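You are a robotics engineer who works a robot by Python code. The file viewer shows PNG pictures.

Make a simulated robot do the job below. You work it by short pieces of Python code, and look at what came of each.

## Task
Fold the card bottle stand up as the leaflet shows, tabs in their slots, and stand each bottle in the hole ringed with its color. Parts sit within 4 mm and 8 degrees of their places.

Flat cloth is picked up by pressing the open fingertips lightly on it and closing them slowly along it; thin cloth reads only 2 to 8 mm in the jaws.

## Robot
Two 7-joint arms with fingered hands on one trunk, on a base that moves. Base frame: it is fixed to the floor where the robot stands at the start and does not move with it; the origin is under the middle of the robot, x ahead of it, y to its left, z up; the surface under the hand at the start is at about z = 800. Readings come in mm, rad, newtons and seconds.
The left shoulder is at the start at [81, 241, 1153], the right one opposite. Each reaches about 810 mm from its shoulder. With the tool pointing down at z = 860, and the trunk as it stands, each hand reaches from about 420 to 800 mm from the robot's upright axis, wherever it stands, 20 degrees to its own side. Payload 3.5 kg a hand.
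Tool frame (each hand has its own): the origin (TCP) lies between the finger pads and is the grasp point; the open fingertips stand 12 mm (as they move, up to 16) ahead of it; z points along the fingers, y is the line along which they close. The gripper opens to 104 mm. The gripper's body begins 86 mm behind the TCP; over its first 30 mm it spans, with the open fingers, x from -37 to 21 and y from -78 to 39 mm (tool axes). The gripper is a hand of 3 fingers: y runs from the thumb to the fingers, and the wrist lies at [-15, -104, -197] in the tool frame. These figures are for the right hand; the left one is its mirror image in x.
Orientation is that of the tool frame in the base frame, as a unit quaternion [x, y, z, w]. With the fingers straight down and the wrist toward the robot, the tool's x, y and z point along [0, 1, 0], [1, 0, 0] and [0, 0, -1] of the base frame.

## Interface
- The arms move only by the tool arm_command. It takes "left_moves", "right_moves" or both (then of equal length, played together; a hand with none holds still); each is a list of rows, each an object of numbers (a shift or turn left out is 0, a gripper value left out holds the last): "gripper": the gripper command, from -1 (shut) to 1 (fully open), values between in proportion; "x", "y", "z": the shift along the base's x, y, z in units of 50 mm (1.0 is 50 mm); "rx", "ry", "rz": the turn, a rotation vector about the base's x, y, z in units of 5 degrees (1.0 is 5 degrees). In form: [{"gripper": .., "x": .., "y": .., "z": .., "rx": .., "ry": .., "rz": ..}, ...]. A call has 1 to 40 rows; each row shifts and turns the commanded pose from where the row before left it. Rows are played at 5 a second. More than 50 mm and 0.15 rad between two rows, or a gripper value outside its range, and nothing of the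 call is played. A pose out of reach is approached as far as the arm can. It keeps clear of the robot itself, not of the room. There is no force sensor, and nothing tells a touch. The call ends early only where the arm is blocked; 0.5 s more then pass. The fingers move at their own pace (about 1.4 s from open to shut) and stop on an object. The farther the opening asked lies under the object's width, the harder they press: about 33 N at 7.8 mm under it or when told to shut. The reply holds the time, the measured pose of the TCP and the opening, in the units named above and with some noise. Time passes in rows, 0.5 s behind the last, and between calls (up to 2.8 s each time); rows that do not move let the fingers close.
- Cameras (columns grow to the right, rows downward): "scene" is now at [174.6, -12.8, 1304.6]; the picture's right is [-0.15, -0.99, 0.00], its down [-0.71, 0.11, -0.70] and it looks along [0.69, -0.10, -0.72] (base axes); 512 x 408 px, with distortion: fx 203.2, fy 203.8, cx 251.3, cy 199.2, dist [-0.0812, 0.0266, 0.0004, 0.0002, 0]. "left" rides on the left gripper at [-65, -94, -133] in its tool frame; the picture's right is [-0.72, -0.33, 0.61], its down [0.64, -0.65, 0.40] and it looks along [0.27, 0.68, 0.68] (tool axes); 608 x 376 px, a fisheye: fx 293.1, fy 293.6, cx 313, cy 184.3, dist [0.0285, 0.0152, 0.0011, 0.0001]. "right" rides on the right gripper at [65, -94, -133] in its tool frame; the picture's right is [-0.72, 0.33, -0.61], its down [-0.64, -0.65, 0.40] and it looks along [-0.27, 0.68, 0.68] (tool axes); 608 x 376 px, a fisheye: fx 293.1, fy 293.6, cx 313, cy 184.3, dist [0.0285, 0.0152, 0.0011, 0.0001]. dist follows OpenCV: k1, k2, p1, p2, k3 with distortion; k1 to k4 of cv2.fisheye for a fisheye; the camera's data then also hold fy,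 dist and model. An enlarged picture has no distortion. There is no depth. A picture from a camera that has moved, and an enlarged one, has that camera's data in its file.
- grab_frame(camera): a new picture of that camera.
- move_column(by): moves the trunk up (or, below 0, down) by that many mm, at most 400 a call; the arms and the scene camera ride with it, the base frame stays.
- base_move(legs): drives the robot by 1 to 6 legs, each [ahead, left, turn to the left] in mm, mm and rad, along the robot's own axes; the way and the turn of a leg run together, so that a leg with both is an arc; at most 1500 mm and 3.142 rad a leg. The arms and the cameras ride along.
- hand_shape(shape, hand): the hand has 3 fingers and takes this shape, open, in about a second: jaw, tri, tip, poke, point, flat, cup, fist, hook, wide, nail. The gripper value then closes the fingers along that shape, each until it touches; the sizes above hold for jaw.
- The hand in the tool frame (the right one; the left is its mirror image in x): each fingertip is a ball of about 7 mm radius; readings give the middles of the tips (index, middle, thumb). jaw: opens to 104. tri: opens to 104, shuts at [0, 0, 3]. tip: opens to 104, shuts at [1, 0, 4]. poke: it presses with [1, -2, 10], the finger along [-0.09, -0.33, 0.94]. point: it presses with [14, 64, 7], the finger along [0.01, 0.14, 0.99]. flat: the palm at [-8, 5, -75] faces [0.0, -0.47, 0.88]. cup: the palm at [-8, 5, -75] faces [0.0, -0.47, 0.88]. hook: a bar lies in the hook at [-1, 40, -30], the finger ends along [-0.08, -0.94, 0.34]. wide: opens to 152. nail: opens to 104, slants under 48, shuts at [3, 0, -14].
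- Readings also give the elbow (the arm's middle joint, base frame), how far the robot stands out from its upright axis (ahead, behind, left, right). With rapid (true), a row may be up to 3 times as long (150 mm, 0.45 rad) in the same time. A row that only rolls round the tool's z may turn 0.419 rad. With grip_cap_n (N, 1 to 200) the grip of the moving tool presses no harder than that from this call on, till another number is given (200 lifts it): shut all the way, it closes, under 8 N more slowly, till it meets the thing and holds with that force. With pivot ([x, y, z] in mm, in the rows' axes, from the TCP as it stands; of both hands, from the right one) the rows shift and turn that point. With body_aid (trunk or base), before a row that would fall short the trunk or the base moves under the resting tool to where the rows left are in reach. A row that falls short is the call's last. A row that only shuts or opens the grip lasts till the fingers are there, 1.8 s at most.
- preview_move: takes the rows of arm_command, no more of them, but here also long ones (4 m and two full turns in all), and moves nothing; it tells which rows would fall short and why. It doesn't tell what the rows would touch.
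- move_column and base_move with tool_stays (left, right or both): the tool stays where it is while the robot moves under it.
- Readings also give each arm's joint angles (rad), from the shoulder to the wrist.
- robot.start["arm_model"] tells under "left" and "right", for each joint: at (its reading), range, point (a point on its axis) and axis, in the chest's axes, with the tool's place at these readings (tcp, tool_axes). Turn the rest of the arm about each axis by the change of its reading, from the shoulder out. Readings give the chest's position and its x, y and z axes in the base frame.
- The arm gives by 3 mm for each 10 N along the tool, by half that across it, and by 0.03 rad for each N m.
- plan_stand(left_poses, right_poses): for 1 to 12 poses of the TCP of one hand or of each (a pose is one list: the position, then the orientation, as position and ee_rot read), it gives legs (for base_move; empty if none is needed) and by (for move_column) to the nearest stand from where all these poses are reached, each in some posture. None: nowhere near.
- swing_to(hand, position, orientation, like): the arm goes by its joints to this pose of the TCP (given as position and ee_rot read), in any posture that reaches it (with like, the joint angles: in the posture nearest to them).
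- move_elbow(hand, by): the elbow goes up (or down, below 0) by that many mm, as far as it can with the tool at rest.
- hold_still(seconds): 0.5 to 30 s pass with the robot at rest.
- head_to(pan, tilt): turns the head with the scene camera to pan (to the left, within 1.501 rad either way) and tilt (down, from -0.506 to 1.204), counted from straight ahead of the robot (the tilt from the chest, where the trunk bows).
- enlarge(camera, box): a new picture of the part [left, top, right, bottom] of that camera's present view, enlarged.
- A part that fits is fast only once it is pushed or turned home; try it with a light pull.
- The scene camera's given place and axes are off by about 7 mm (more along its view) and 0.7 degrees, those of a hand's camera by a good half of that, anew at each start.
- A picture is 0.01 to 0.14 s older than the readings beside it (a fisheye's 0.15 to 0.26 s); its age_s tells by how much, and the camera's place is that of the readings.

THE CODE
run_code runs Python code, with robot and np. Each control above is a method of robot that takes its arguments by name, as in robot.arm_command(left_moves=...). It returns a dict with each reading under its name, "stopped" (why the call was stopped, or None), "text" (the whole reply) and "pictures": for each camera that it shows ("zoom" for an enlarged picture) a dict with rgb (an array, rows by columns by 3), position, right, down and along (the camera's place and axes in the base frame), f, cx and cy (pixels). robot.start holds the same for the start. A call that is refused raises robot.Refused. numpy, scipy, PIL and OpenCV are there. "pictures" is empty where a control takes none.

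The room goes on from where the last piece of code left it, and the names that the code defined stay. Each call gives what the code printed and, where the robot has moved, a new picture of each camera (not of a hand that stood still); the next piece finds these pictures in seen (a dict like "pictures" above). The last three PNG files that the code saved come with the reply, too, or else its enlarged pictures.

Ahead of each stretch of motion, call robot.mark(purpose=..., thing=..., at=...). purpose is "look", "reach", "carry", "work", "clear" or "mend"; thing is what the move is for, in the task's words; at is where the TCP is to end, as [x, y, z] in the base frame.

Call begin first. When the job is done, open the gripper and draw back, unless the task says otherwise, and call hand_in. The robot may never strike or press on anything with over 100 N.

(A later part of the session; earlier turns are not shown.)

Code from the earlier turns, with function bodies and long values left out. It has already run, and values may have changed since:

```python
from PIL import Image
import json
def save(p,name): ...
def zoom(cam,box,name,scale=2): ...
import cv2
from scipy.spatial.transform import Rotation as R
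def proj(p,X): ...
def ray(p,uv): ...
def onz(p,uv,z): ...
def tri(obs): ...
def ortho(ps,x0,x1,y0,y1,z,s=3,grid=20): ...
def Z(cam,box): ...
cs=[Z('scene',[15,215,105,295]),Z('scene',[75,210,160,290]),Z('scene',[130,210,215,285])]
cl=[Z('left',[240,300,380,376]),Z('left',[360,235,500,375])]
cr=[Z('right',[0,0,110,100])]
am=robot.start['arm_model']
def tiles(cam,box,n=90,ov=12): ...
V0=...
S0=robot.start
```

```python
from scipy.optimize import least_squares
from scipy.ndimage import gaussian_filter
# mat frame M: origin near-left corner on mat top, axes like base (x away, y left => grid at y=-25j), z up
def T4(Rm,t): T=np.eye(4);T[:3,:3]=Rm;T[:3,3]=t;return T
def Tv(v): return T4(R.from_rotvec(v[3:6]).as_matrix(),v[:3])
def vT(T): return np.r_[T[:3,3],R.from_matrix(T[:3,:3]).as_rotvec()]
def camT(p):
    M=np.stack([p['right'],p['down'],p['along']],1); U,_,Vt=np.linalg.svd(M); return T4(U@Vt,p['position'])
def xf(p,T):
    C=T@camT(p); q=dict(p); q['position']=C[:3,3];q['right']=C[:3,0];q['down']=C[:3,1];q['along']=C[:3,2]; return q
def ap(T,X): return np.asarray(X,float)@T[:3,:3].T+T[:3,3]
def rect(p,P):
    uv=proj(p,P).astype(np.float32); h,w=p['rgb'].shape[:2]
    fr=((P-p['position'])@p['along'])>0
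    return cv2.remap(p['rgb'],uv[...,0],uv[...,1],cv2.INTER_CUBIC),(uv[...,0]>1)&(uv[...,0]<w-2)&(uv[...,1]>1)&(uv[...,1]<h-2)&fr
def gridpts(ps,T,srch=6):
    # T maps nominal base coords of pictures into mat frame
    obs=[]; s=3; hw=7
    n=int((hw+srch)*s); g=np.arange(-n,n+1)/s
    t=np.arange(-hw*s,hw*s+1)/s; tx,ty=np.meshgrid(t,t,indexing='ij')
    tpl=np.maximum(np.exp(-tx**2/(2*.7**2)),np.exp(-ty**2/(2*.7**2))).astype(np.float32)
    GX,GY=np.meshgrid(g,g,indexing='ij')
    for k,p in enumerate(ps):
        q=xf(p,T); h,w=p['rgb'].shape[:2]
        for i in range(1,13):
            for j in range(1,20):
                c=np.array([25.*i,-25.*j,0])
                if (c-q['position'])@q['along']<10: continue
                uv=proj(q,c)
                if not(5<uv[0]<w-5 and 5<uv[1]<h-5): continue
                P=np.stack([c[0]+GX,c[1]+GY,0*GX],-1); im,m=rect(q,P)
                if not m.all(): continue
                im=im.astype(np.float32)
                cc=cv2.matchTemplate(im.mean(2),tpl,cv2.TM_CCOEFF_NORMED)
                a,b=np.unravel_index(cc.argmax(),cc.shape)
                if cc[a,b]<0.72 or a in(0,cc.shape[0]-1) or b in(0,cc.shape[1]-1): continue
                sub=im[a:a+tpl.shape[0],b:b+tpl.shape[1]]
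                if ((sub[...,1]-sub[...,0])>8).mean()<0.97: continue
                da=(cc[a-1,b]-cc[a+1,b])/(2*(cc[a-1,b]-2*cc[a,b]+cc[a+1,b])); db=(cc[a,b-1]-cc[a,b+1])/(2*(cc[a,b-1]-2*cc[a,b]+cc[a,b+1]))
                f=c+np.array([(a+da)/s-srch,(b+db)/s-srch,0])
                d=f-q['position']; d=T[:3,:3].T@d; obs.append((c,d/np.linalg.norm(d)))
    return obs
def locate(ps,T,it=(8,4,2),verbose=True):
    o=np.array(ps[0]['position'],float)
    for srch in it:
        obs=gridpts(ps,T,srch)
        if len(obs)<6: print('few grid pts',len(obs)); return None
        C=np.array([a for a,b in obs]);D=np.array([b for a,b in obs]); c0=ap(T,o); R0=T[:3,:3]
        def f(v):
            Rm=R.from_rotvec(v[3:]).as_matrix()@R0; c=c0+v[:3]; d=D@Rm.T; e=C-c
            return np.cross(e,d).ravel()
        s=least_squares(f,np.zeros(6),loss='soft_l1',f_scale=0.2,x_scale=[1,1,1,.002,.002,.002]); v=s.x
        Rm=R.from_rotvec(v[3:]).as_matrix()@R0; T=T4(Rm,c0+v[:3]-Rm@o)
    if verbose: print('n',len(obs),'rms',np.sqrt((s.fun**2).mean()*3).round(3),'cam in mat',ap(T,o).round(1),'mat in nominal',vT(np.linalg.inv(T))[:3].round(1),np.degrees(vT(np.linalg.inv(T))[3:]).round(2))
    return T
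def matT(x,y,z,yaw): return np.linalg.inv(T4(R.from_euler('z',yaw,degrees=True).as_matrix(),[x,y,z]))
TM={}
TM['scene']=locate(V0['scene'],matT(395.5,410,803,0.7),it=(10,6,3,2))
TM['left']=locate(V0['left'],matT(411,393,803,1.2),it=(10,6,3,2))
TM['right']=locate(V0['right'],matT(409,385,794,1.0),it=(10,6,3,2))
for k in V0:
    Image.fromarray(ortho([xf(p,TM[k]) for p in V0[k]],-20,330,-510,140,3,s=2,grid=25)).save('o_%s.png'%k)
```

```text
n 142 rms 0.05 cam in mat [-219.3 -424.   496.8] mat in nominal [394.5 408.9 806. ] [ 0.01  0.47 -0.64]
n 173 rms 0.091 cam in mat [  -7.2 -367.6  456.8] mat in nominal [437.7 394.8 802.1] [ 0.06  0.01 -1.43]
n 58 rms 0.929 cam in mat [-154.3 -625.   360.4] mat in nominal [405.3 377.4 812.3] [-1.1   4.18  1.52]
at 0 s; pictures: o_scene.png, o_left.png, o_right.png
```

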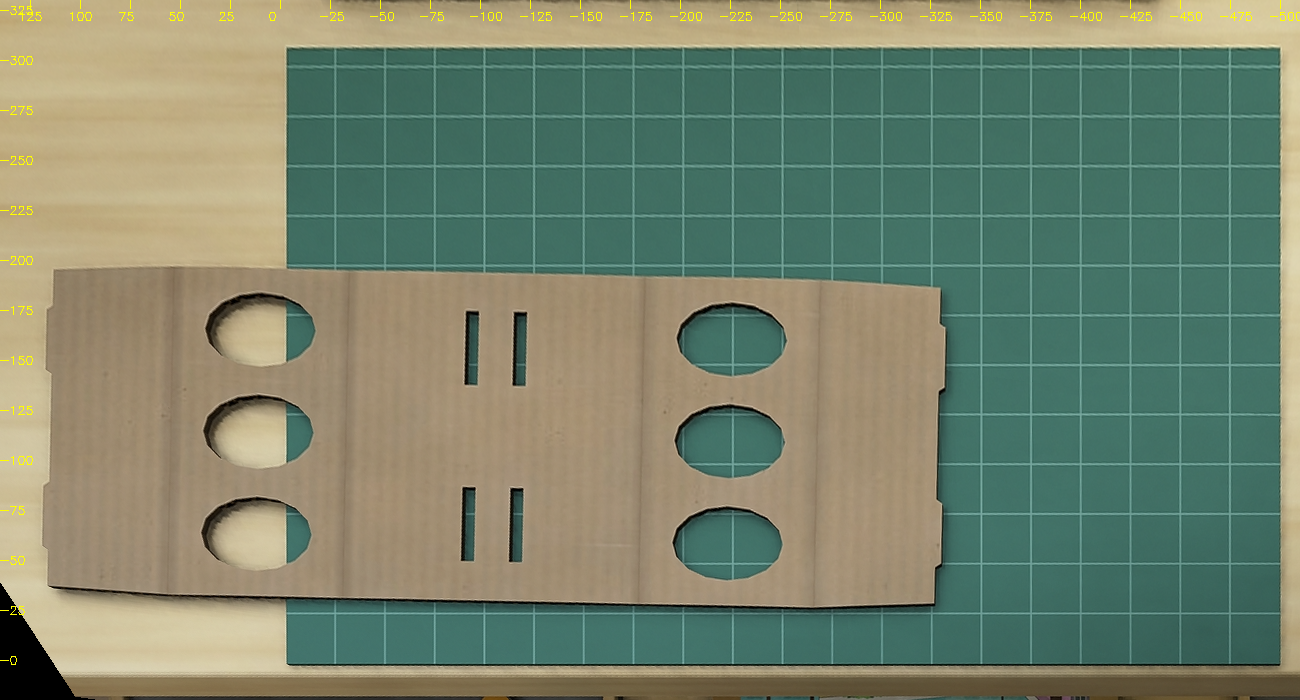

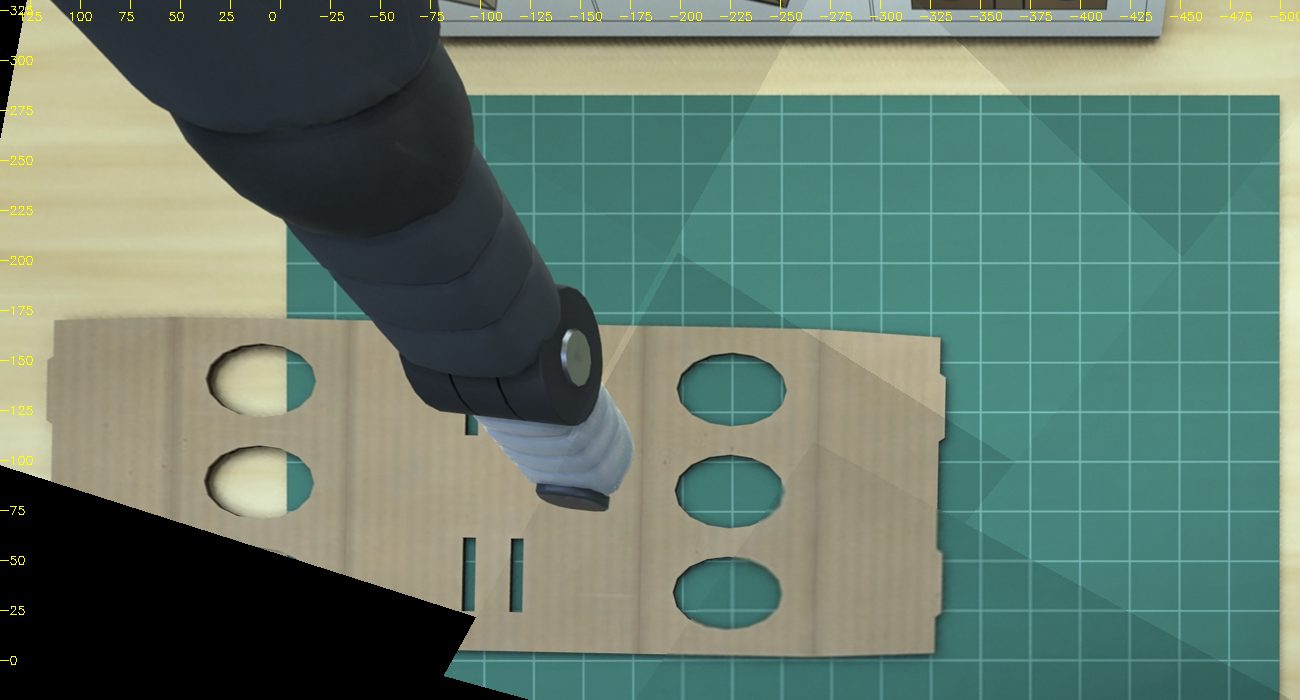

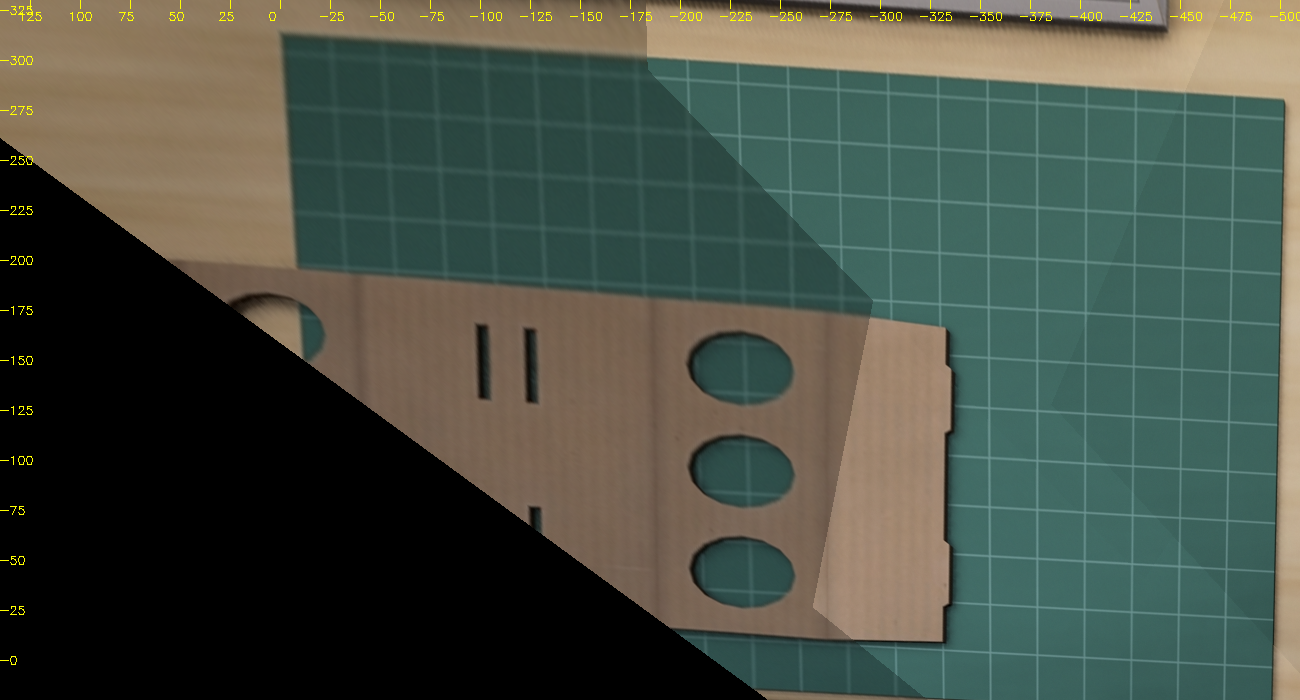

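```python
TM['left']=locate(V0['left'],matT(412.7,394.2,802,-1.43),it=(6,3,2))
TM['right']=locate(V0['right'],matT(409,386,794,-0.9),it=(10,8,6,3,2))
for k in ['scene','left','right']:
    Image.fromarray(ortho([xf(p,TM[k]) for p in V0[k]],0,220,-350,130,3,s=3,grid=25)).save('o_%s.png'%k)
```

```text
n 183 rms 0.09 cam in mat [  17.8 -367.6  456.8] mat in nominal [412.7 395.4 802.1] [ 0.06  0.   -1.43]
n 212 rms 0.164 cam in mat [-104.9 -640.1  398.6] mat in nominal [409.7 392.8 793.2] [-0.18  0.26 -1.08]
at 0 s; pictures: o_scene.png, o_left.png, o_right.png
```

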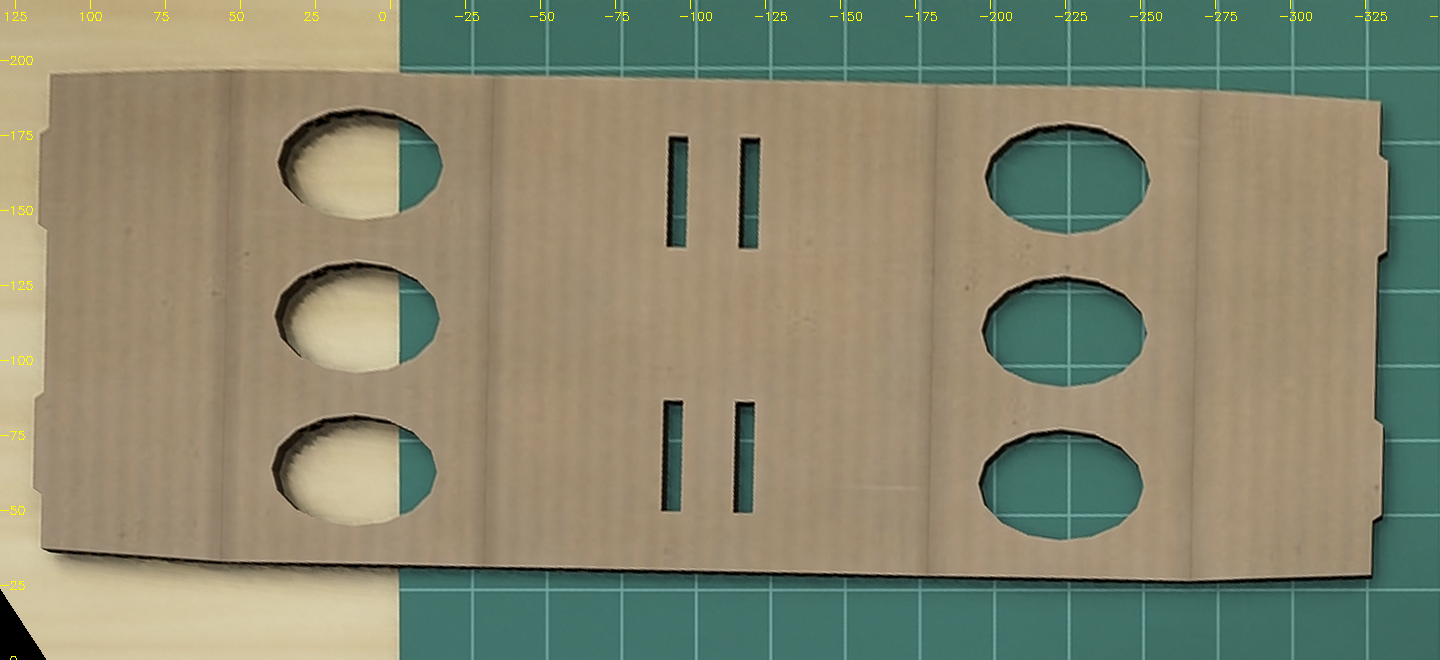

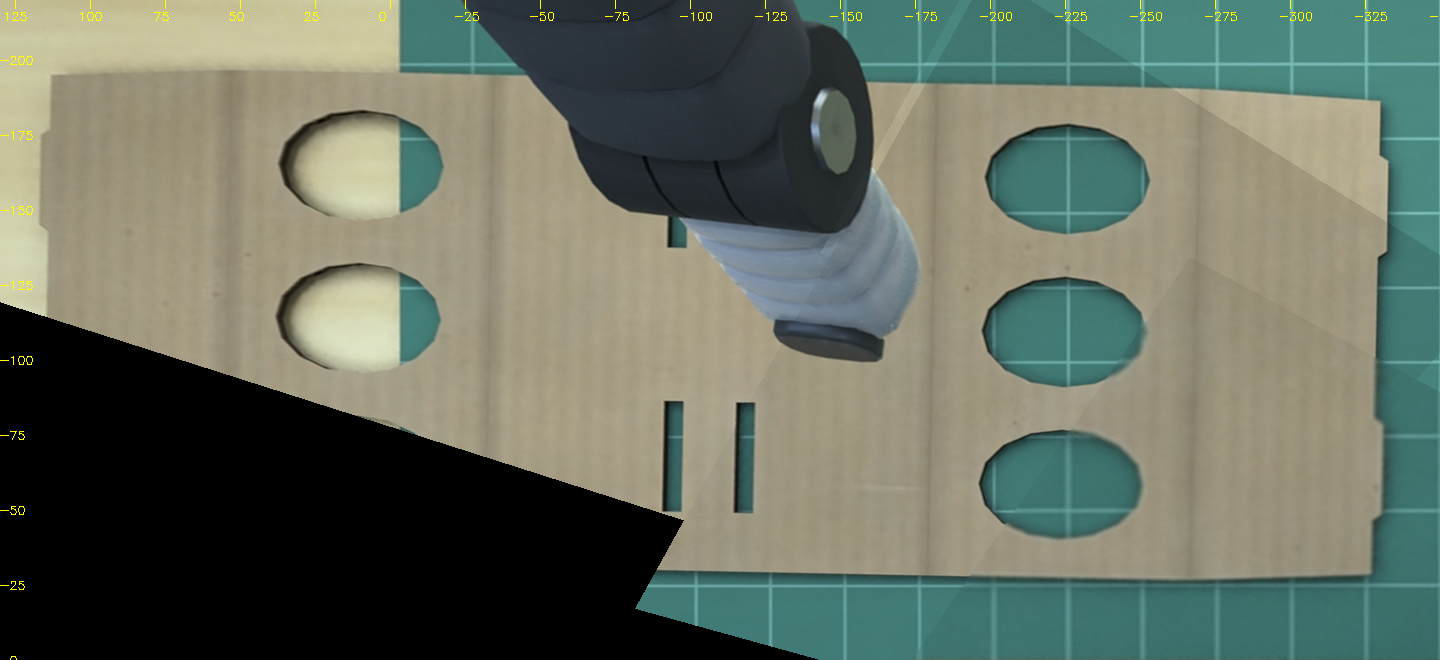

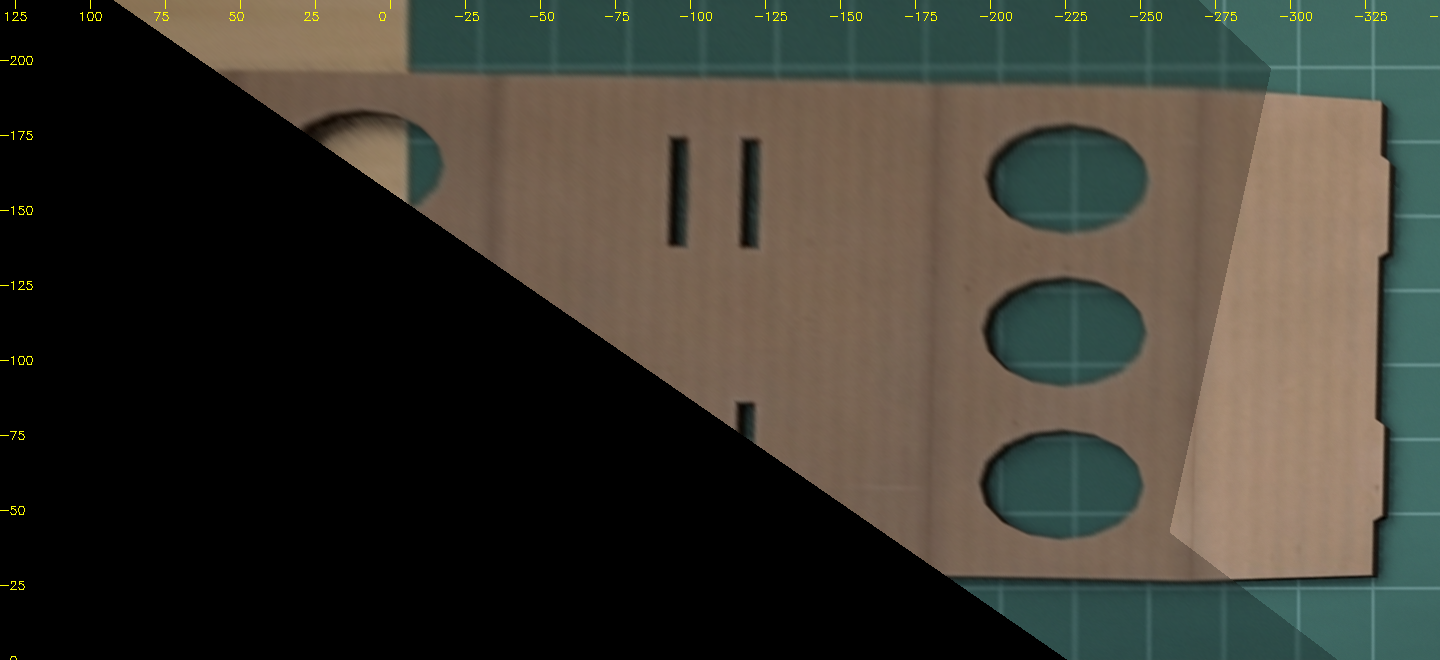

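```python
def chestT(r): return T4(np.array(r['chest axes']).T,r['chest position'])
def orth(M): U,_,Vt=np.linalg.svd(M); return U@Vt
AM={}
for h in('left','right'):
    a=am[h]; AM[h]=dict(at=np.array(a['at']),rng=np.array(a['range']),pt=np.array(a['point']),ax=np.array([np.array(v)/np.linalg.norm(v) for v in a['axis']]),T=T4(orth(np.array(a['tool_axes']).T),a['tcp']))
def rod(k,t):
    K=np.array([[0,-k[2],k[1]],[k[2],0,-k[0]],[-k[1],k[0],0]]); return np.eye(3)+np.sin(t)*K+(1-np.cos(t))*K@K
def fk(h,q,C,full=False):
    a=AM[h]; T=C.copy(); P=[];A=[]
    for i in range(7):
        P.append(ap(T,a['pt'][i]));A.append(T[:3,:3]@a['ax'][i])
        Rm=rod(a['ax'][i],q[i]-a['at'][i]); T=T@T4(Rm,a['pt'][i]-Rm@a['pt'][i])
    T=T@a['T']
    return (T,np.array(P),np.array(A)) if full else T
def ik(h,Tg,q0,C,qn=None,n=80,lim=True):
    a=AM[h]; q=np.array(q0,float); lo,hi=a['rng'].T
    for it in range(n):
        T,P,A=fk(h,q,C,True)
        e=np.r_[(Tg[:3,3]-T[:3,3])/300,R.from_matrix(Tg[:3,:3]@T[:3,:3].T).as_rotvec()]
        if np.abs(e).max()<1e-4 and it>3: break
        J=np.vstack([np.cross(A,T[:3,3]-P).T/300,A.T])
        m=np.minimum(q-lo,hi-q); w=np.clip(m/0.4,0.05,1) if lim else np.ones(7)
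        Jw=J*w; Ji=(Jw.T@np.linalg.inv(Jw@Jw.T+1e-4*np.eye(6)))*w[:,None]
        dq=Ji@e
        if qn is not None and it<3:
            g=0.05*(qn-q)+0.3*(np.maximum(0,lo+0.4-q)-np.maximum(0,q-hi+0.4)); dq+=g-np.linalg.pinv(J)@(J@g)
        s=np.abs(dq).max(); q=q+dq*min(1,0.3/max(s,1e-9))
        if lim: q=np.clip(q,lo,hi)
    return q,np.abs(e).max()
C0=chestT(S0); C0[:3,:3]=orth(C0[:3,:3])
for h in AM: print(h,fk(h,S0[h+'_joint angles'],C0).round(2)[:3])
def Rx(d): return R.from_euler('x',d,degrees=True).as_matrix()
def Ry(d): return R.from_euler('y',d,degrees=True).as_matrix()
def Rz(d): return R.from_euler('z',d,degrees=True).as_matrix()
def fromyz(y,z): y=np.array(y,float);z=np.array(z,float); z/=np.linalg.norm(z); y-=z*(y@z); y/=np.linalg.norm(y); return np.stack([np.cross(y,z),y,z],1)
UA,LS,LW=73.9,87.7,60.0
def wallpt(s,A,B,d):  # card frame (x across, y along, z up from mat); s=-1 right,+1 left
    a=np.radians(A);b=np.radians(A+B)
    return np.array([0,s*(UA+LS*np.cos(a)+d*np.cos(b)),1.4+LS*np.sin(a)+d*np.sin(b)])
path=[(0,0),(15,5),(30,15),(45,30),(60,45),(75,60),(85,80),(95,100),(105,120),(115,130),(125,135),(135,135)]
rng=np.random.default_rng(0)
for back in (150,):
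  for opt in (1,-1):
    print('back',back,'opt',opt)
    res=[]
    for trial in range(12):
        q=np.array([0.6,0.5,0,1.5,rng.uniform(-2.8,2.8),rng.uniform(-1.5,1.5),rng.uniform(-3,3)]); Q=[];E=0
        for A,B in path:
            Tg=T4(Rx(-(A+B))@fromyz([0,0,opt],[1,0,0]),wallpt(-1,A,B,40)+[450+back,0,800])
            q,e=ik('right',Tg,q,C0,qn=np.r_[0.6,0.5,0,1.5,q[4:]]); Q.append(q);E=max(E,e)
        res.append((E,np.array(Q)))
    res.sort(key=lambda t:(t[0]>1e-3,np.abs(np.diff(t[1],axis=0)).max()))
    print(res[0][0]);print(res[0][1].round(2))
```

```text
left [[ 0.00000e+00  1.00000e+00 -0.00000e+00  5.15440e+02]
 [ 1.00000e+00 -0.00000e+00  0.00000e+00  9.08100e+01]
 [ 0.00000e+00 -0.00000e+00 -1.00000e+00  1.12493e+03]]
right [[-0.00000e+00  1.00000e+00  0.00000e+00  3.89990e+02]
 [ 1.00000e+00  0.00000e+00 -0.00000e+00 -3.10290e+02]
 [-0.00000e+00  0.00000e+00 -1.00000e+00  1.06201e+03]]
back 150 opt 1
4.636171802836486e-05
[[ 0.42  0.06 -0.26  0.79  0.28  1.21 -0.16]
 [ 0.32  0.18 -0.29  1.14  0.17  0.93 -0.36]
 [ 0.27  0.33 -0.34  1.47  0.01  0.59 -0.52]
 [ 0.36  0.54 -0.53  1.75 -0.18  0.12 -0.61]
 [ 0.77  0.73 -1.02  1.93 -0.15 -0.41 -0.74]
 [ 1.11  0.61 -1.34  1.95  0.09 -0.9  -1.13]
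 [ 1.21  0.38 -1.45  1.83  0.16 -1.31 -1.49]
 [ 1.22  0.15 -1.55  1.59  0.11 -1.6  -1.81]
 [ 1.2  -0.04 -1.68  1.29 -0.   -1.77 -2.13]
 [ 1.13 -0.17 -1.74  1.03 -0.14 -1.81 -2.36]
 [ 1.04 -0.27 -1.74  0.78 -0.31 -1.79 -2.53]
 [ 0.93 -0.39 -1.61  0.47 -0.58 -1.68 -2.63]]
back 150 opt -1
7.433128491510836e-06
[[ 0.24 -0.38  0.16  1.79 -0.16 -0.88  2.85]
 [ 0.24 -0.35 -0.02  1.82 -0.55 -0.93  2.93]
 [ 0.26 -0.31 -0.22  1.76 -1.   -1.    2.98]
 [ 0.35 -0.2  -0.47  1.59 -1.37 -1.17  2.99]
 [ 0.63  0.04 -0.99  1.38 -1.32 -1.57  2.89]
 [ 0.75  0.05 -1.22  1.19 -1.44 -1.62  2.65]
 [ 0.76  0.09 -1.31  1.09 -1.64 -1.49  2.36]
 [ 0.77  0.19 -1.35  1.13 -1.79 -1.27  2.03]
 [ 0.76  0.33 -1.34  1.28 -1.85 -0.94  1.63]
 [ 0.72  0.38 -1.24  1.39 -1.84 -0.65  1.3 ]
 [ 0.64  0.37 -1.08  1.46 -1.75 -0.38  0.91]
 [ 0.52  0.28 -0.87  1.49 -1.51 -0.15  0.38]]
at 0 s; pictures: none, as the robot has not moved
```

```python
def dense(path,step=12):
    out=[path[0]]
    for a,b in zip(path[:-1],path[1:]):
        n=int(np.ceil(max(abs(sum(b)-sum(a)),abs(b[0]-a[0]))/step))
        for k in range(1,n+1): out.append(tuple(np.array(a)+(np.array(b)-a)*k/n))
    return out
pp=dense([(0,0),(60,30),(100,100),(135,135)],15)
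for px in (480,530,580):
  for yo in (0,-60,-120):
    for phi in (0,12):
        q=np.array([0.42,0.06,-0.26,0.79,0.28,1.21,-0.16]);Q=[];E=0
        for A,B in pp:
            Tg=T4(Rx(-(A+B))@fromyz([0,0,1],[1,0,0])@Ry(-phi),wallpt(-1,A,B,38)+[px,yo,800])
            for k in range(3): q,e=ik('right',Tg,q,C0,qn=np.r_[0.6,0.5,0,1.5,q[4:]])
            Q.append(q);E=max(E,e)
        Q=np.array(Q);lo,hi=AM['right']['rng'].T
        print(px,yo,phi,round(E,4),np.minimum(Q-lo,hi-Q).min(0).round(2),Q[0].round(2),Q[-1].round(2))
print(Rx(-270)@fromyz([0,0,1],[1,0,0])@Ry(-12))
```

```text
480 0 0 0.0 [1.02 0.19 1.38 0.15 1.51 0.2  0.  ] [-0.    0.12 -0.27  1.29  0.29  1.15 -0.24] [ 0.45 -0.2  -1.19  1.14 -1.36 -1.81 -3.  ]
480 0 12 0.073 [1.04 0.29 1.05 0.19 2.   0.   0.  ] [-0.   -0.01 -0.22  1.26  0.33  1.2  -0.43] [ 0.72 -0.12 -1.51  1.32 -0.79 -2.01 -3.  ]
480 -60 0 0.0 [0.98 0.38 1.21 0.09 1.57 0.07 0.  ] [-0.01  0.22 -0.21  1.28  0.33  1.16 -0.14] [ 0.55  0.04 -1.36  1.39 -1.14 -1.93 -3.  ]
480 -60 12 0.0919 [1.   0.49 1.05 0.13 2.06 0.   0.  ] [-0.02  0.09 -0.16  1.29  0.37  1.17 -0.34] [ 0.72  0.09 -1.52  1.55 -0.78 -2.01 -3.  ]
480 -120 0 0.0 [0.91 0.58 1.23 0.06 1.67 0.1  0.  ] [-0.01  0.32 -0.15  1.23  0.37  1.19 -0.03] [ 0.52  0.23 -1.34  1.57 -1.12 -1.91 -3.  ]
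480 -120 12 0.0755 [0.95 0.59 1.05 0.09 2.1  0.   0.  ] [-0.02  0.19 -0.1   1.27  0.41  1.17 -0.24] [ 0.72  0.29 -1.52  1.72 -0.76 -2.01 -3.  ]
530 0 0 0.0 [1.19 0.14 1.46 0.31 1.54 0.3  0.06] [ 0.15  0.09 -0.26  1.13  0.29  1.14 -0.21] [ 0.55 -0.26 -1.1   0.97 -1.32 -1.71 -2.94]
530 0 12 0.0001 [1.2  0.25 1.05 0.34 2.09 0.02 0.  ] [ 0.16 -0.03 -0.21  1.1   0.34  1.2  -0.42] [ 0.84 -0.15 -1.52  1.17 -0.64 -1.98 -3.  ]
530 -60 0 0.0 [1.16 0.36 1.41 0.25 1.63 0.27 0.  ] [ 0.15  0.2  -0.21  1.13  0.32  1.15 -0.11] [ 0.53 -0.04 -1.16  1.24 -1.23 -1.73 -3.  ]
530 -60 12 0.0102 [1.17 0.47 1.02 0.29 2.15 0.   0.  ] [ 0.14  0.07 -0.15  1.13  0.36  1.17 -0.32] [ 0.85  0.06 -1.54  1.41 -0.62 -2.01 -3.  ]
530 -120 0 0.0 [1.13 0.56 1.37 0.22 1.72 0.26 0.  ] [ 0.16  0.3  -0.18  1.07  0.35  1.18 -0.  ] [ 0.54  0.17 -1.19  1.43 -1.14 -1.75 -3.  ]
530 -120 12 0.0001 [1.14 0.58 1.03 0.25 2.19 0.   0.  ] [ 0.15  0.18 -0.11  1.11  0.39  1.16 -0.22] [ 0.85  0.26 -1.54  1.59 -0.61 -2.01 -3.  ]
580 0 0 0.0 [1.35 0.06 1.45 0.48 1.67 0.37 0.18] [ 0.34  0.06 -0.25  0.91  0.28  1.18 -0.17] [ 0.71 -0.34 -1.11  0.69 -1.19 -1.64 -2.82]
580 0 12 0.0 [1.36 0.19 1.17 0.52 2.18 0.2  0.  ] [ 0.35 -0.05 -0.2   0.86  0.34  1.23 -0.39] [ 0.86 -0.22 -1.4   0.95 -0.68 -1.8  -3.  ]
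580 -60 0 0.0 [1.34 0.3  1.45 0.43 1.69 0.37 0.07] [ 0.33  0.17 -0.22  0.9   0.3   1.18 -0.07] [ 0.64 -0.1  -1.11  1.04 -1.17 -1.64 -2.94]
580 -60 12 0.0 [1.34 0.42 1.09 0.46 2.24 0.14 0.  ] [ 0.33  0.05 -0.15  0.91  0.35  1.2  -0.29] [ 0.9   0.01 -1.47  1.23 -0.59 -1.87 -3.  ]
580 -120 0 0.0 [1.33 0.5  1.43 0.4  1.77 0.37 0.04] [ 0.36  0.27 -0.2   0.83  0.32  1.22  0.04] [ 0.63  0.1  -1.14  1.25 -1.1  -1.64 -2.96]
580 -120 12 0.0 [1.33 0.56 1.09 0.43 2.29 0.14 0.  ] [ 0.34  0.16 -0.12  0.88  0.37  1.19 -0.19] [ 0.89  0.21 -1.47  1.42 -0.57 -1.86 -3.  ]
[[ 2.07911691e-01  0.00000000e+00  9.78147601e-01]
 [-2.17192398e-16 -1.00000000e+00  4.61656692e-17]
 [ 9.78147601e-01 -2.22044605e-16 -2.07911691e-01]]
at 0 s; pictures: none, as the robot has not moved
```

```python
def ikbest(h,Tg,q0,C,iters=25,qn=None):
    lo,hi=AM[h]['rng'].T; q,e=ik(h,Tg,q0,C)
    for k in range(iters):
        T,P,A=fk(h,q,C,True); J=np.vstack([np.cross(A,T[:3,3]-P).T/300,A.T]); nv=np.linalg.svd(J)[2][-1]
        cost=lambda x: np.sum(np.exp(-(x-lo)/0.25)+np.exp(-(hi-x)/0.25))+0.02*np.sum((x-q0)**2)
        c=[cost(q+s*nv) for s in(-0.04,0,0.04)]; b=int(np.argmin(c))
        if b==1: break
        q,e=ik(h,Tg,q+(b-1)*0.04*nv,C)
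    return q,e
lo,hi=AM['right']['rng'].T
for px in (500,580):
  for yo in (0,-80):
    for qe in ([0.6,0.4,-0.5,1.4,0,-0.5,-1.0],[0.52,0.28,-0.87,1.49,-1.51,-0.15,0.38]):
        q=np.array(qe);Q=[];E=0
        for A,B in pp[::-1]:
            Tg=T4(Rx(-(A+B))@fromyz([0,0,-1],[1,0,0]),wallpt(-1,A,B,38)+[px,yo,800])
            q,e=ikbest('right',Tg,q,C0,8); Q.append(q);E=max(E,e)
        Q=np.array(Q[::-1])
        print(px,yo,round(E,4),np.minimum(Q-lo,hi-Q).min(0).round(2),'maxstep',np.abs(np.diff(Q,axis=0)).max().round(2))
        print(Q[::3].round(2))
```

```text
500 0 0.0 [1.2  0.4  1.49 0.38 0.01 0.51 1.71] maxstep 0.4
[[ 0.12  0.47 -0.59  2.11  2.85  1.1   0.84]
 [ 0.13  0.1  -0.63  2.08  2.21  1.4   0.12]
 [ 0.23 -0.   -0.84  1.8   1.64  1.5  -0.27]
 [ 0.29  0.02 -0.94  1.55  1.28  1.45 -0.59]
 [ 0.36  0.15 -1.05  1.45  1.08  1.3  -0.99]
 [ 0.2   0.2  -0.82  1.55  0.67  0.77 -1.29]
 [ 0.05  0.14 -0.57  1.75 -0.26  0.15 -1.06]]
500 0 0.0 [1.03 0.04 1.21 0.38 0.89 0.49 0.  ] maxstep 0.55
[[-0.11 -0.35  0.02  2.11 -0.13 -0.88  2.88]
 [-0.08 -0.3  -0.35  2.08 -1.08 -1.    2.99]
 [ 0.21 -0.02 -0.81  1.8  -1.53 -1.47  2.87]
 [ 0.35  0.06 -1.01  1.55 -1.8  -1.52  2.53]
 [ 0.44  0.19 -1.17  1.45 -1.96 -1.38  2.11]
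 [ 0.56  0.38 -1.35  1.55 -1.89 -1.11  1.55]
 [ 0.53  0.49 -1.27  1.75 -1.58 -0.63  0.71]]
500 -80 0.0409 [1.15 0.55 0.57 0.31 0.   0.65 1.11] maxstep 1.6
[[ 1.26  1.03 -1.99  2.13  2.86  1.11  1.89]
 [ 0.04  0.24 -0.42  2.19  2.39  1.29  0.06]
 [ 0.13  0.15 -0.67  1.98  1.73  1.36 -0.29]
 [ 0.18  0.19 -0.78  1.74  1.3   1.32 -0.54]
 [ 0.24  0.32 -0.88  1.61  1.03  1.2  -0.87]
 [ 0.27  0.49 -0.93  1.66  0.91  0.89 -1.31]
 [ 0.05  0.41 -0.56  1.83  0.17  0.21 -1.27]]
500 -80 0.0409 [1.09 0.53 0.57 0.31 0.   0.65 1.11] maxstep 1.6
[[ 1.26  1.03 -1.99  2.13  2.86  1.11  1.89]
 [ 0.03  0.22 -0.41  2.19  2.38  1.27  0.04]
 [ 0.13  0.15 -0.67  1.98  1.73  1.36 -0.29]
 [ 0.18  0.2  -0.79  1.74  1.31  1.32 -0.54]
 [ 0.18  0.27 -0.79  1.61  0.95  1.13 -0.83]
 [-0.01  0.14 -0.4   1.66  0.08  0.66 -0.72]
 [-0.06  0.18 -0.31  1.83 -0.97  0.33 -0.29]]
580 0 0.0832 [1.35 0.37 1.44 0.63 0.   0.51 1.69] maxstep 0.32
[[ 0.19  0.17 -0.33  1.86  2.86  1.02  0.45]
 [ 0.36  0.06 -0.58  1.83  2.33  1.35  0.13]
 [ 0.49 -0.01 -0.82  1.55  1.81  1.49 -0.2 ]
 [ 0.54 -0.01 -0.95  1.29  1.45  1.46 -0.5 ]
 [ 0.59  0.09 -1.08  1.18  1.21  1.31 -0.87]
 [ 0.51  0.19 -0.97  1.29  0.9   0.86 -1.27]
 [ 0.32  0.14 -0.62  1.5   0.    0.17 -1.17]]
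580 0 0.0 [1.32 0.03 1.19 0.63 1.   0.51 0.  ] maxstep 0.62
[[ 0.17 -0.37  0.12  1.86 -0.16 -0.89  2.87]
 [ 0.2  -0.29 -0.26  1.83 -1.01 -1.02  3.  ]
 [ 0.42 -0.08 -0.72  1.55 -1.43 -1.39  2.92]
 [ 0.58  0.01 -1.01  1.29 -1.64 -1.5   2.64]
 [ 0.65  0.12 -1.2   1.18 -1.82 -1.38  2.24]
 [ 0.73  0.29 -1.36  1.29 -1.84 -1.09  1.73]
 [ 0.7   0.41 -1.25  1.5  -1.65 -0.55  0.93]]
580 -80 0.1361 [1.24 0.24 0.05 0.57 0.   0.65 0.71] maxstep 2.62
[[ 1.73  0.71 -2.51  1.88  2.86  0.97  2.29]
 [ 0.27  0.15 -0.36  1.93  2.46  1.21  0.  ]
 [ 0.39  0.14 -0.67  1.73  1.87  1.36 -0.24]
 [ 0.43  0.17 -0.81  1.49  1.44  1.32 -0.48]
 [ 0.48  0.27 -0.93  1.35  1.15  1.2  -0.79]
 [ 0.52  0.43 -1.01  1.4   1.    0.91 -1.2 ]
 [ 0.33  0.39 -0.65  1.58  0.28  0.24 -1.24]]
580 -80 0.0 [1.34 0.17 1.2  0.57 0.98 0.64 0.13] maxstep 0.45
[[ 0.21 -0.22  0.26  1.87  0.08 -0.97  2.76]
 [ 0.18 -0.21 -0.07  1.93 -0.77 -0.94  2.8 ]
 [ 0.3   0.02 -0.52  1.73 -1.38 -1.2   2.86]
 [ 0.47  0.2  -0.87  1.49 -1.65 -1.37  2.66]
 [ 0.58  0.33 -1.1   1.35 -1.84 -1.31  2.31]
 [ 0.7   0.5  -1.32  1.4  -1.88 -1.08  1.84]
 [ 0.72  0.63 -1.29  1.58 -1.75 -0.59  1.15]]
at 0 s; pictures: none, as the robot has not moved
```

```python
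ST=dict(robot.start)
def upd(r):
    global ST
    for k,v in r.items():
        if k not in('pictures','text'): ST[k]=v
    return r
def pose(h,r=None):
    r=r or ST; return T4(R.from_quat(r[h+'_ee_rot']).as_matrix(),r[h+'_position'])
def show(r=None):
    r=r or ST
    print('t',r.get('time'),'stopped',r.get('stopped'))
    for h in('left','right'): print(h,r[h+'_position'],r[h+'_ee_rot'],'open',r[h+'_opening'],'q',r[h+'_joint angles'])
def Cnow():
    C=chestT(ST); C[:3,:3]=orth(C[:3,:3]); return C
HE=[('left',pose('left'),camT(V0['left'][0]),TM['left'],0),('right',pose('right'),camT(V0['right'][0]),TM['right'],0)]
robot.mark(purpose='reach',thing='card bottle stand',at=[366,378,1125])
r=upd(robot.base_move(legs=[[-150,285,0]])); print(r['text'])
```

```text
time: 2.0
left_position: [364.3, 383.6, 1126.1]
left_ee_rot: [0.705, 0.709, 0.0, 0.001]
left_opening: 103.7
left_shape: jaw
left_fingertips: [[-5.8, 57.8, 2.3], [10.5, 59.5, 4.2], [-0.2, -58.7, 2.9]]
left_joint angles: [1.712, 0.384, -0.937, 1.855, 1.011, -2.009, 1.138]
left_elbow: [216.6, 621.0, 1157.1]
right_position: [240.6, -18.1, 1062.4]
right_ee_rot: [0.705, 0.709, 0.0, 0.002]
right_opening: 103.6
right_shape: jaw
right_fingertips: [[6.1, 57.8, 3.1], [-11.2, 59.0, 4.0], [-0.2, -59.3, 1.9]]
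right_joint angles: [0.902, 1.058, -0.038, 2.475, 1.278, -2.0, 0.871]
right_elbow: [53.2, -215.3, 1062.4]
trunk travel left (down, up): [-250.0, 504.0]
robot x, y, heading: [-150.6, 287.7, 0.006]
stands out: [591.0, 240.0, 403.0, 579.0]
chest position: [-89.6, 289.1, 1155.0]
chest axes: [[0.9855, 0.0047, -0.1698], [-0.0051, 1.0, -0.0015], [0.1698, 0.0023, 0.9855]]
head pan, tilt: [-0.15, 0.801]
at 2 s; pictures: scene, right, left
```

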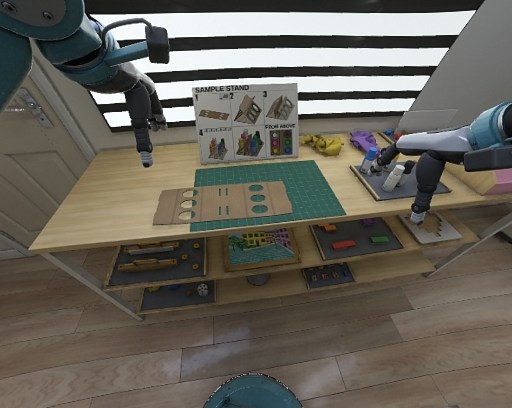

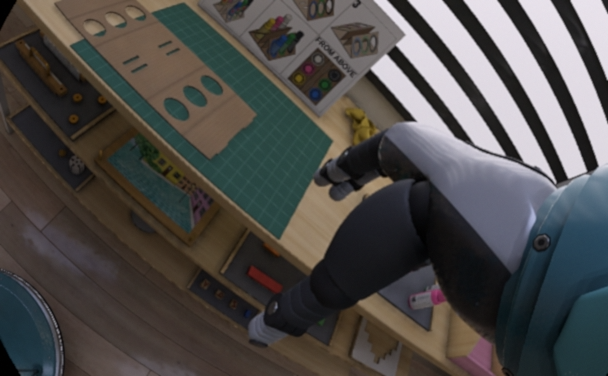

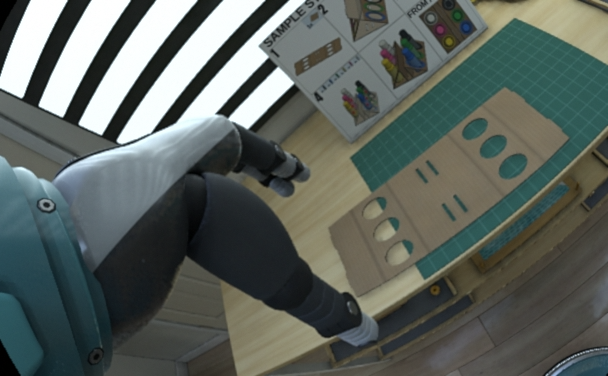

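```python
zoom('scene',[188,80,302,168],'a.png')
def matbox(p,T,pts=None,pad=6):
    q=xf(p,T); h,w=p['rgb'].shape[:2]
    if pts is None:
        X,Y=np.meshgrid(np.linspace(0,310,20),np.linspace(-500,0,30)); pts=np.stack([X,Y,0*X],-1).reshape(-1,3)
    d=pts-q['position']; ok=(d@q['along'])/np.linalg.norm(d,axis=1)>0.35
    uv=proj(q,pts[ok]); uv=uv[(uv[:,0]>0)&(uv[:,0]<w)&(uv[:,1]>0)&(uv[:,1]<h)]
    if len(uv)<4: return None
    return [max(0,uv[:,0].min()-pad),max(0,uv[:,1].min()-pad),min(w,uv[:,0].max()+pad),min(h,uv[:,1].max()+pad)]
def G(cam): return robot.grab_frame(camera=cam)['pictures'][cam]
# mount corrections: true cam = nominal cam @ DC ; mat pose in base = BM
BM=np.linalg.inv(matT(411,394,800,-1.25))
DC={k:np.linalg.inv(camT(V0[k][0]))@BM@TM[k]@camT(V0[k][0]) for k in V0}
print([np.abs(camT(V0[k][0])-camT(S0['pictures'][k])).max().round(3) for k in V0])
def guessT(cam,p): Cn=camT(p); return np.linalg.inv(BM)@Cn@DC[cam]@np.linalg.inv(Cn)
def view(cam,n=None,it=(6,3,2)):
    p=G(cam); T=guessT(cam,p); box=matbox(p,T)
    ps=tiles(cam,box,n=n or (100 if cam=='scene' else 170)) if box else []
    T2=locate(ps,T,it) if ps else None
    if T2 is not None and cam!='scene': HE.append((cam,pose(cam),camT(p),T2,STAND))
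    return dict(p=p,ps=ps,T=T2 if T2 is not None else T,ok=T2 is not None,st=dict(ST))
STAND=1
V1={k:view(k,it=(9,5,3,2)) for k in('scene','left','right')}
Image.fromarray(np.vstack([ortho([xf(p,V1[k]['T']) for p in V1[k]['ps']],-20,220,-350,130,3,s=2,grid=25) for k in V1])).save('o.png')
```

```text
4.35 times; it has an f, cx and cy of its own
[np.float64(0.0), np.float64(0.0), np.float64(0.0)]
n 181 rms 0.08 cam in mat [-376.5 -137.1  496.9] mat in nominal [396.9 410.  804.8] [-0.01  0.49 -0.64]
few grid pts 0
n 145 rms 0.061 cam in mat [-257.6 -357.2  398.8] mat in nominal [407.1 398.1 795.8] [-0.17  0.25 -0.98]
at 2 s; pictures: a.png, o.png
```

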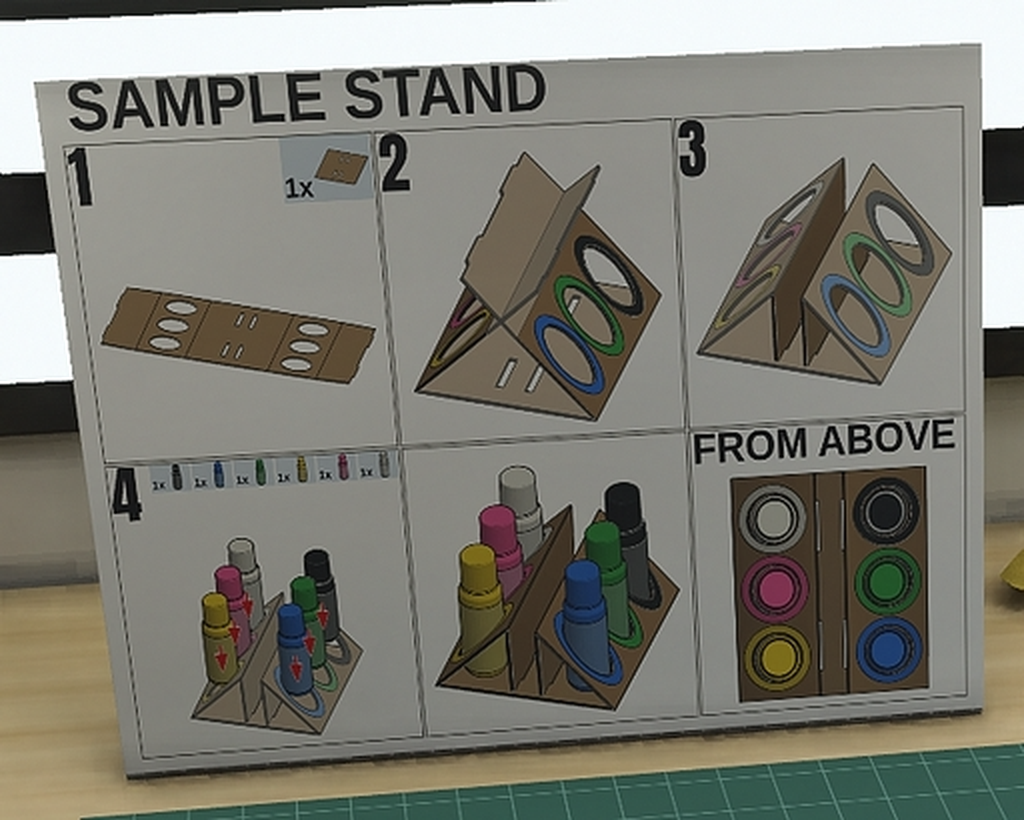

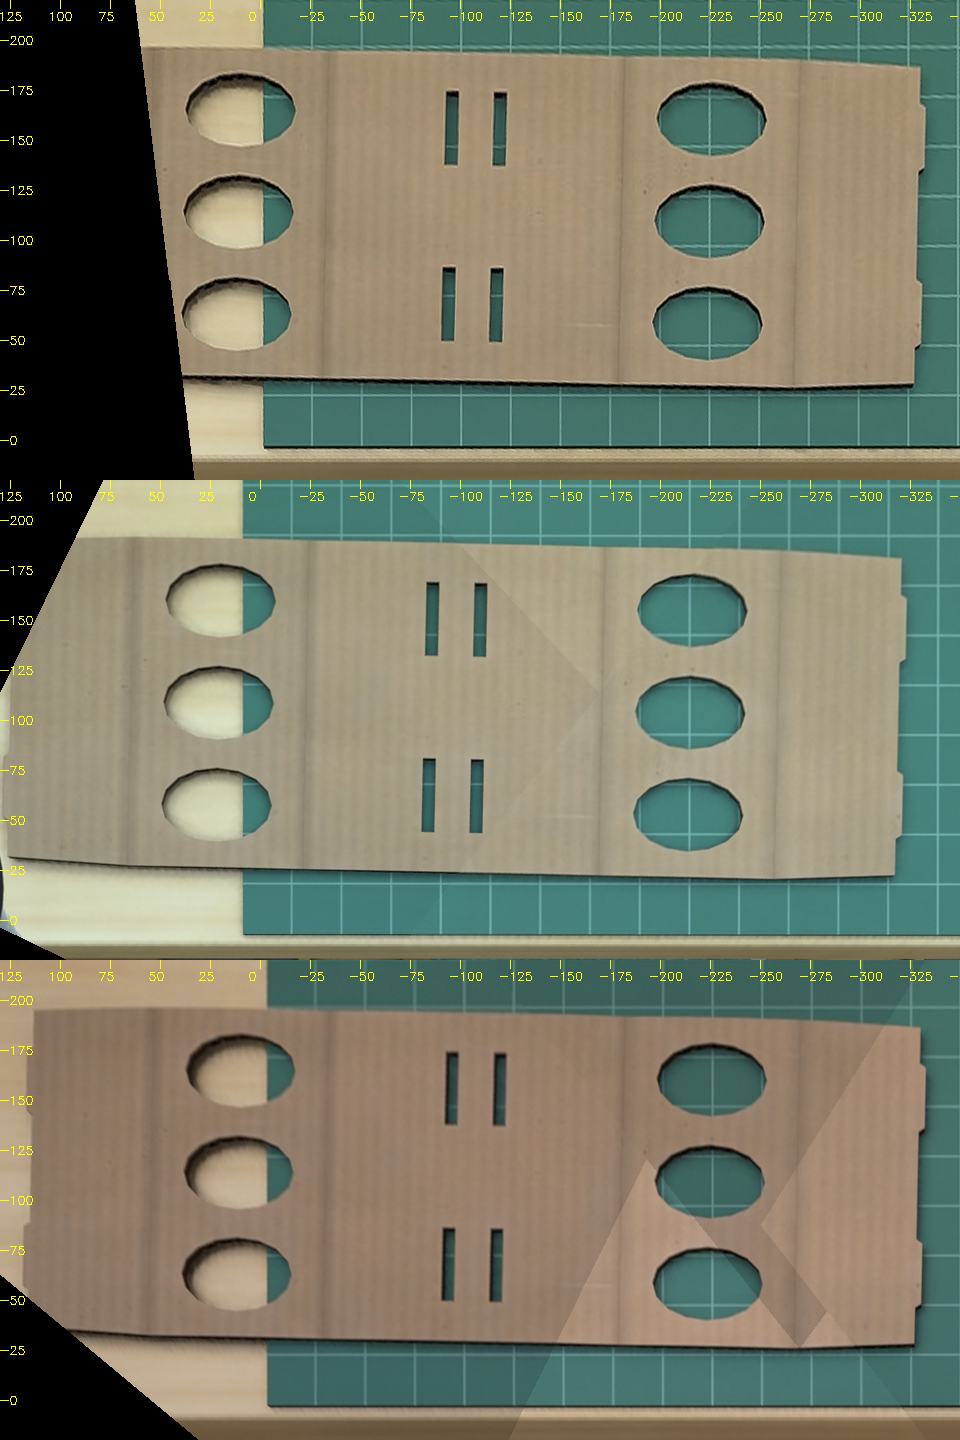

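```python
v=V1['left']; T=T4(np.eye(3),[6,-10,0])@v['T']; T2=locate(v['ps'],T); v['T']=T2; HE.append(('left',pose('left'),camT(v['p']),T2,1))
for i in range(4):
    r=robot.grab_frame(camera='left'); p=r['pictures']['left']; print([k for k in r if k not in('pictures',)],p['position'],p['along'],p['age_s'])
print(r['text'])
for cam,P,Cn,T,s in HE: print(cam,s,(np.linalg.inv(P)@Cn)[:3].round(3).tolist())
```

```text
n 232 rms 0.081 cam in mat [-133.3  -88.5  457.5] mat in nominal [406.3 404.9 801.9] [ 0.09 -0.1  -1.45]
['stopped', 'text', 'taken'] [ 270.   319.1 1259.1] [ 0.6833  0.2708 -0.6781] 0.233
['stopped', 'text', 'taken'] [ 270.   319.1 1259.1] [ 0.6833  0.2708 -0.6781] 0.233
['stopped', 'text', 'taken'] [ 270.   319.1 1259.1] [ 0.6833  0.2708 -0.6781] 0.233
['stopped', 'text', 'taken'] [ 270.   319.1 1259.1] [ 0.6833  0.2708 -0.6781] 0.233
taken
left 0 [[-0.719, 0.641, 0.268, -65.6], [-0.327, -0.653, 0.683, -94.9], [0.613, 0.403, 0.679, -133.3]]
right 0 [[-0.718, -0.642, -0.27, 64.187], [0.326, -0.652, 0.685, -95.187], [-0.615, 0.404, 0.677, -131.875]]
right 1 [[-0.719, -0.641, -0.268, 64.857], [0.328, -0.653, 0.683, -94.753], [-0.613, 0.403, 0.68, -134.852]]
left 1 [[-0.718, 0.642, 0.268, -64.154], [-0.328, -0.652, 0.684, -94.476], [0.614, 0.403, 0.679, -133.043]]
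at 2 s; pictures: none, as the robot has not moved
```

```python
OBS=[]
def addobs(cam,ps,T,Cn,st,stand):
    o=gridpts(ps,T,2)
    OBS.append(dict(cam=cam,X=np.array([a for a,b in o]),D=np.array([b for a,b in o])@Cn[:3,:3],Cn=Cn,T=T,stand=stand,P=pose(cam,st) if cam!='scene' else None))
for k in V0: addobs(k,V0[k],TM[k],camT(V0[k][0]),S0,0)
for k in V1: addobs(k,V1[k]['ps'],V1[k]['T'],camT(V1[k]['p']),V1[k]['st'],1)
def freefit(freef=True,frees=True):
    n=len(OBS); cams=['scene','left','right']
    def f(v):
        out=[]
        sy=1+v[0]*frees
        for i,o in enumerate(OBS):
            C=o['T']@o['Cn']@Tv(v[4+6*i:10+6*i]); D=o['D'].copy(); D[:,:2]*=1+v[1+cams.index(o['cam'])]*freef; D/=np.linalg.norm(D,axis=1)[:,None]
            e=o['X']*[1,sy,1]-C[:3,3]; out.append(np.cross(e,D@C[:3,:3].T).ravel())
        out.append(v[:4]*1e-3); return np.concatenate(out)
    s=least_squares(f,np.zeros(4+6*n),loss='soft_l1',f_scale=0.2,x_scale=np.r_[[.002]*4,[1,1,1,.002,.002,.002]*n]); v=s.x
    print('rms',np.sqrt((s.fun**2).mean()*3).round(4),'sy,f',v[:4].round(4))
    for i,o in enumerate(OBS):
        C=o['T']@o['Cn']@Tv(v[4+6*i:10+6*i]); M=vT(o['Cn']@np.linalg.inv(C)); print(o['cam'],o['stand'],C[:3,3].round(1),M[:3].round(1),np.degrees(M[3:]).round(2))
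freefit(0,0);freefit(0,1);freefit(1,1)
```

```text
rms 0.0992 sy,f [0. 0. 0. 0.]
scene 0 [-219.3 -424.   496.8] [394.5 408.9 806. ] [ 0.01  0.47 -0.64]
left 0 [  17.8 -367.6  456.8] [412.7 395.4 802.1] [ 0.06  0.   -1.43]
right 0 [-104.9 -640.1  398.6] [409.7 392.8 793.2] [-0.18  0.26 -1.08]
scene 1 [-376.5 -137.1  496.9] [396.9 410.  804.8] [-0.01  0.49 -0.64]
left 1 [-133.3  -88.5  457.5] [406.3 404.9 801.9] [ 0.09 -0.1  -1.45]
right 1 [-257.6 -357.2  398.8] [407.1 398.1 795.8] [-0.17  0.25 -0.98]
rms 0.0991 sy,f [ 0.0001  0.      0.     -0.    ]
scene 0 [-219.3 -424.1  497. ] [394.6 408.9 805.9] [ 0.01  0.46 -0.64]
left 0 [  17.9 -367.7  456.9] [412.7 395.5 802. ] [ 0.06 -0.01 -1.43]
right 0 [-104.9 -640.2  398.6] [409.7 392.9 793.1] [-0.19  0.25 -1.08]
scene 1 [-376.5 -137.   497. ] [397.  410.  804.7] [-0.    0.48 -0.64]
left 1 [-133.3  -88.4  457.6] [406.4 404.9 801.9] [ 0.09 -0.11 -1.45]
right 1 [-257.6 -357.2  398.9] [407.2 398.1 795.7] [-0.17  0.24 -0.98]
rms 0.0985 sy,f [ 0.0006  0.0015  0.001  -0.0007]
scene 0 [-218.6 -424.3  496.8] [394.1 409.2 806.3] [ 0.01  0.43 -0.63]
left 0 [  18.3 -367.8  457. ] [412.6 395.6 801.8] [ 0.05 -0.04 -1.43]
right 0 [-105.  -640.5  398.7] [410.  393.  792.9] [-0.2   0.25 -1.1 ]
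scene 1 [-375.7 -137.2  496.7] [396.4 410.2 805.3] [-0.01  0.45 -0.64]
left 1 [-132.8  -88.3  457.8] [406.3 404.7 801.8] [ 0.09 -0.15 -1.44]
right 1 [-257.9 -357.3  399.5] [407.6 398.2 795.2] [-0.18  0.22 -0.99]
at 2 s; pictures: none, as the robot has not moved
```

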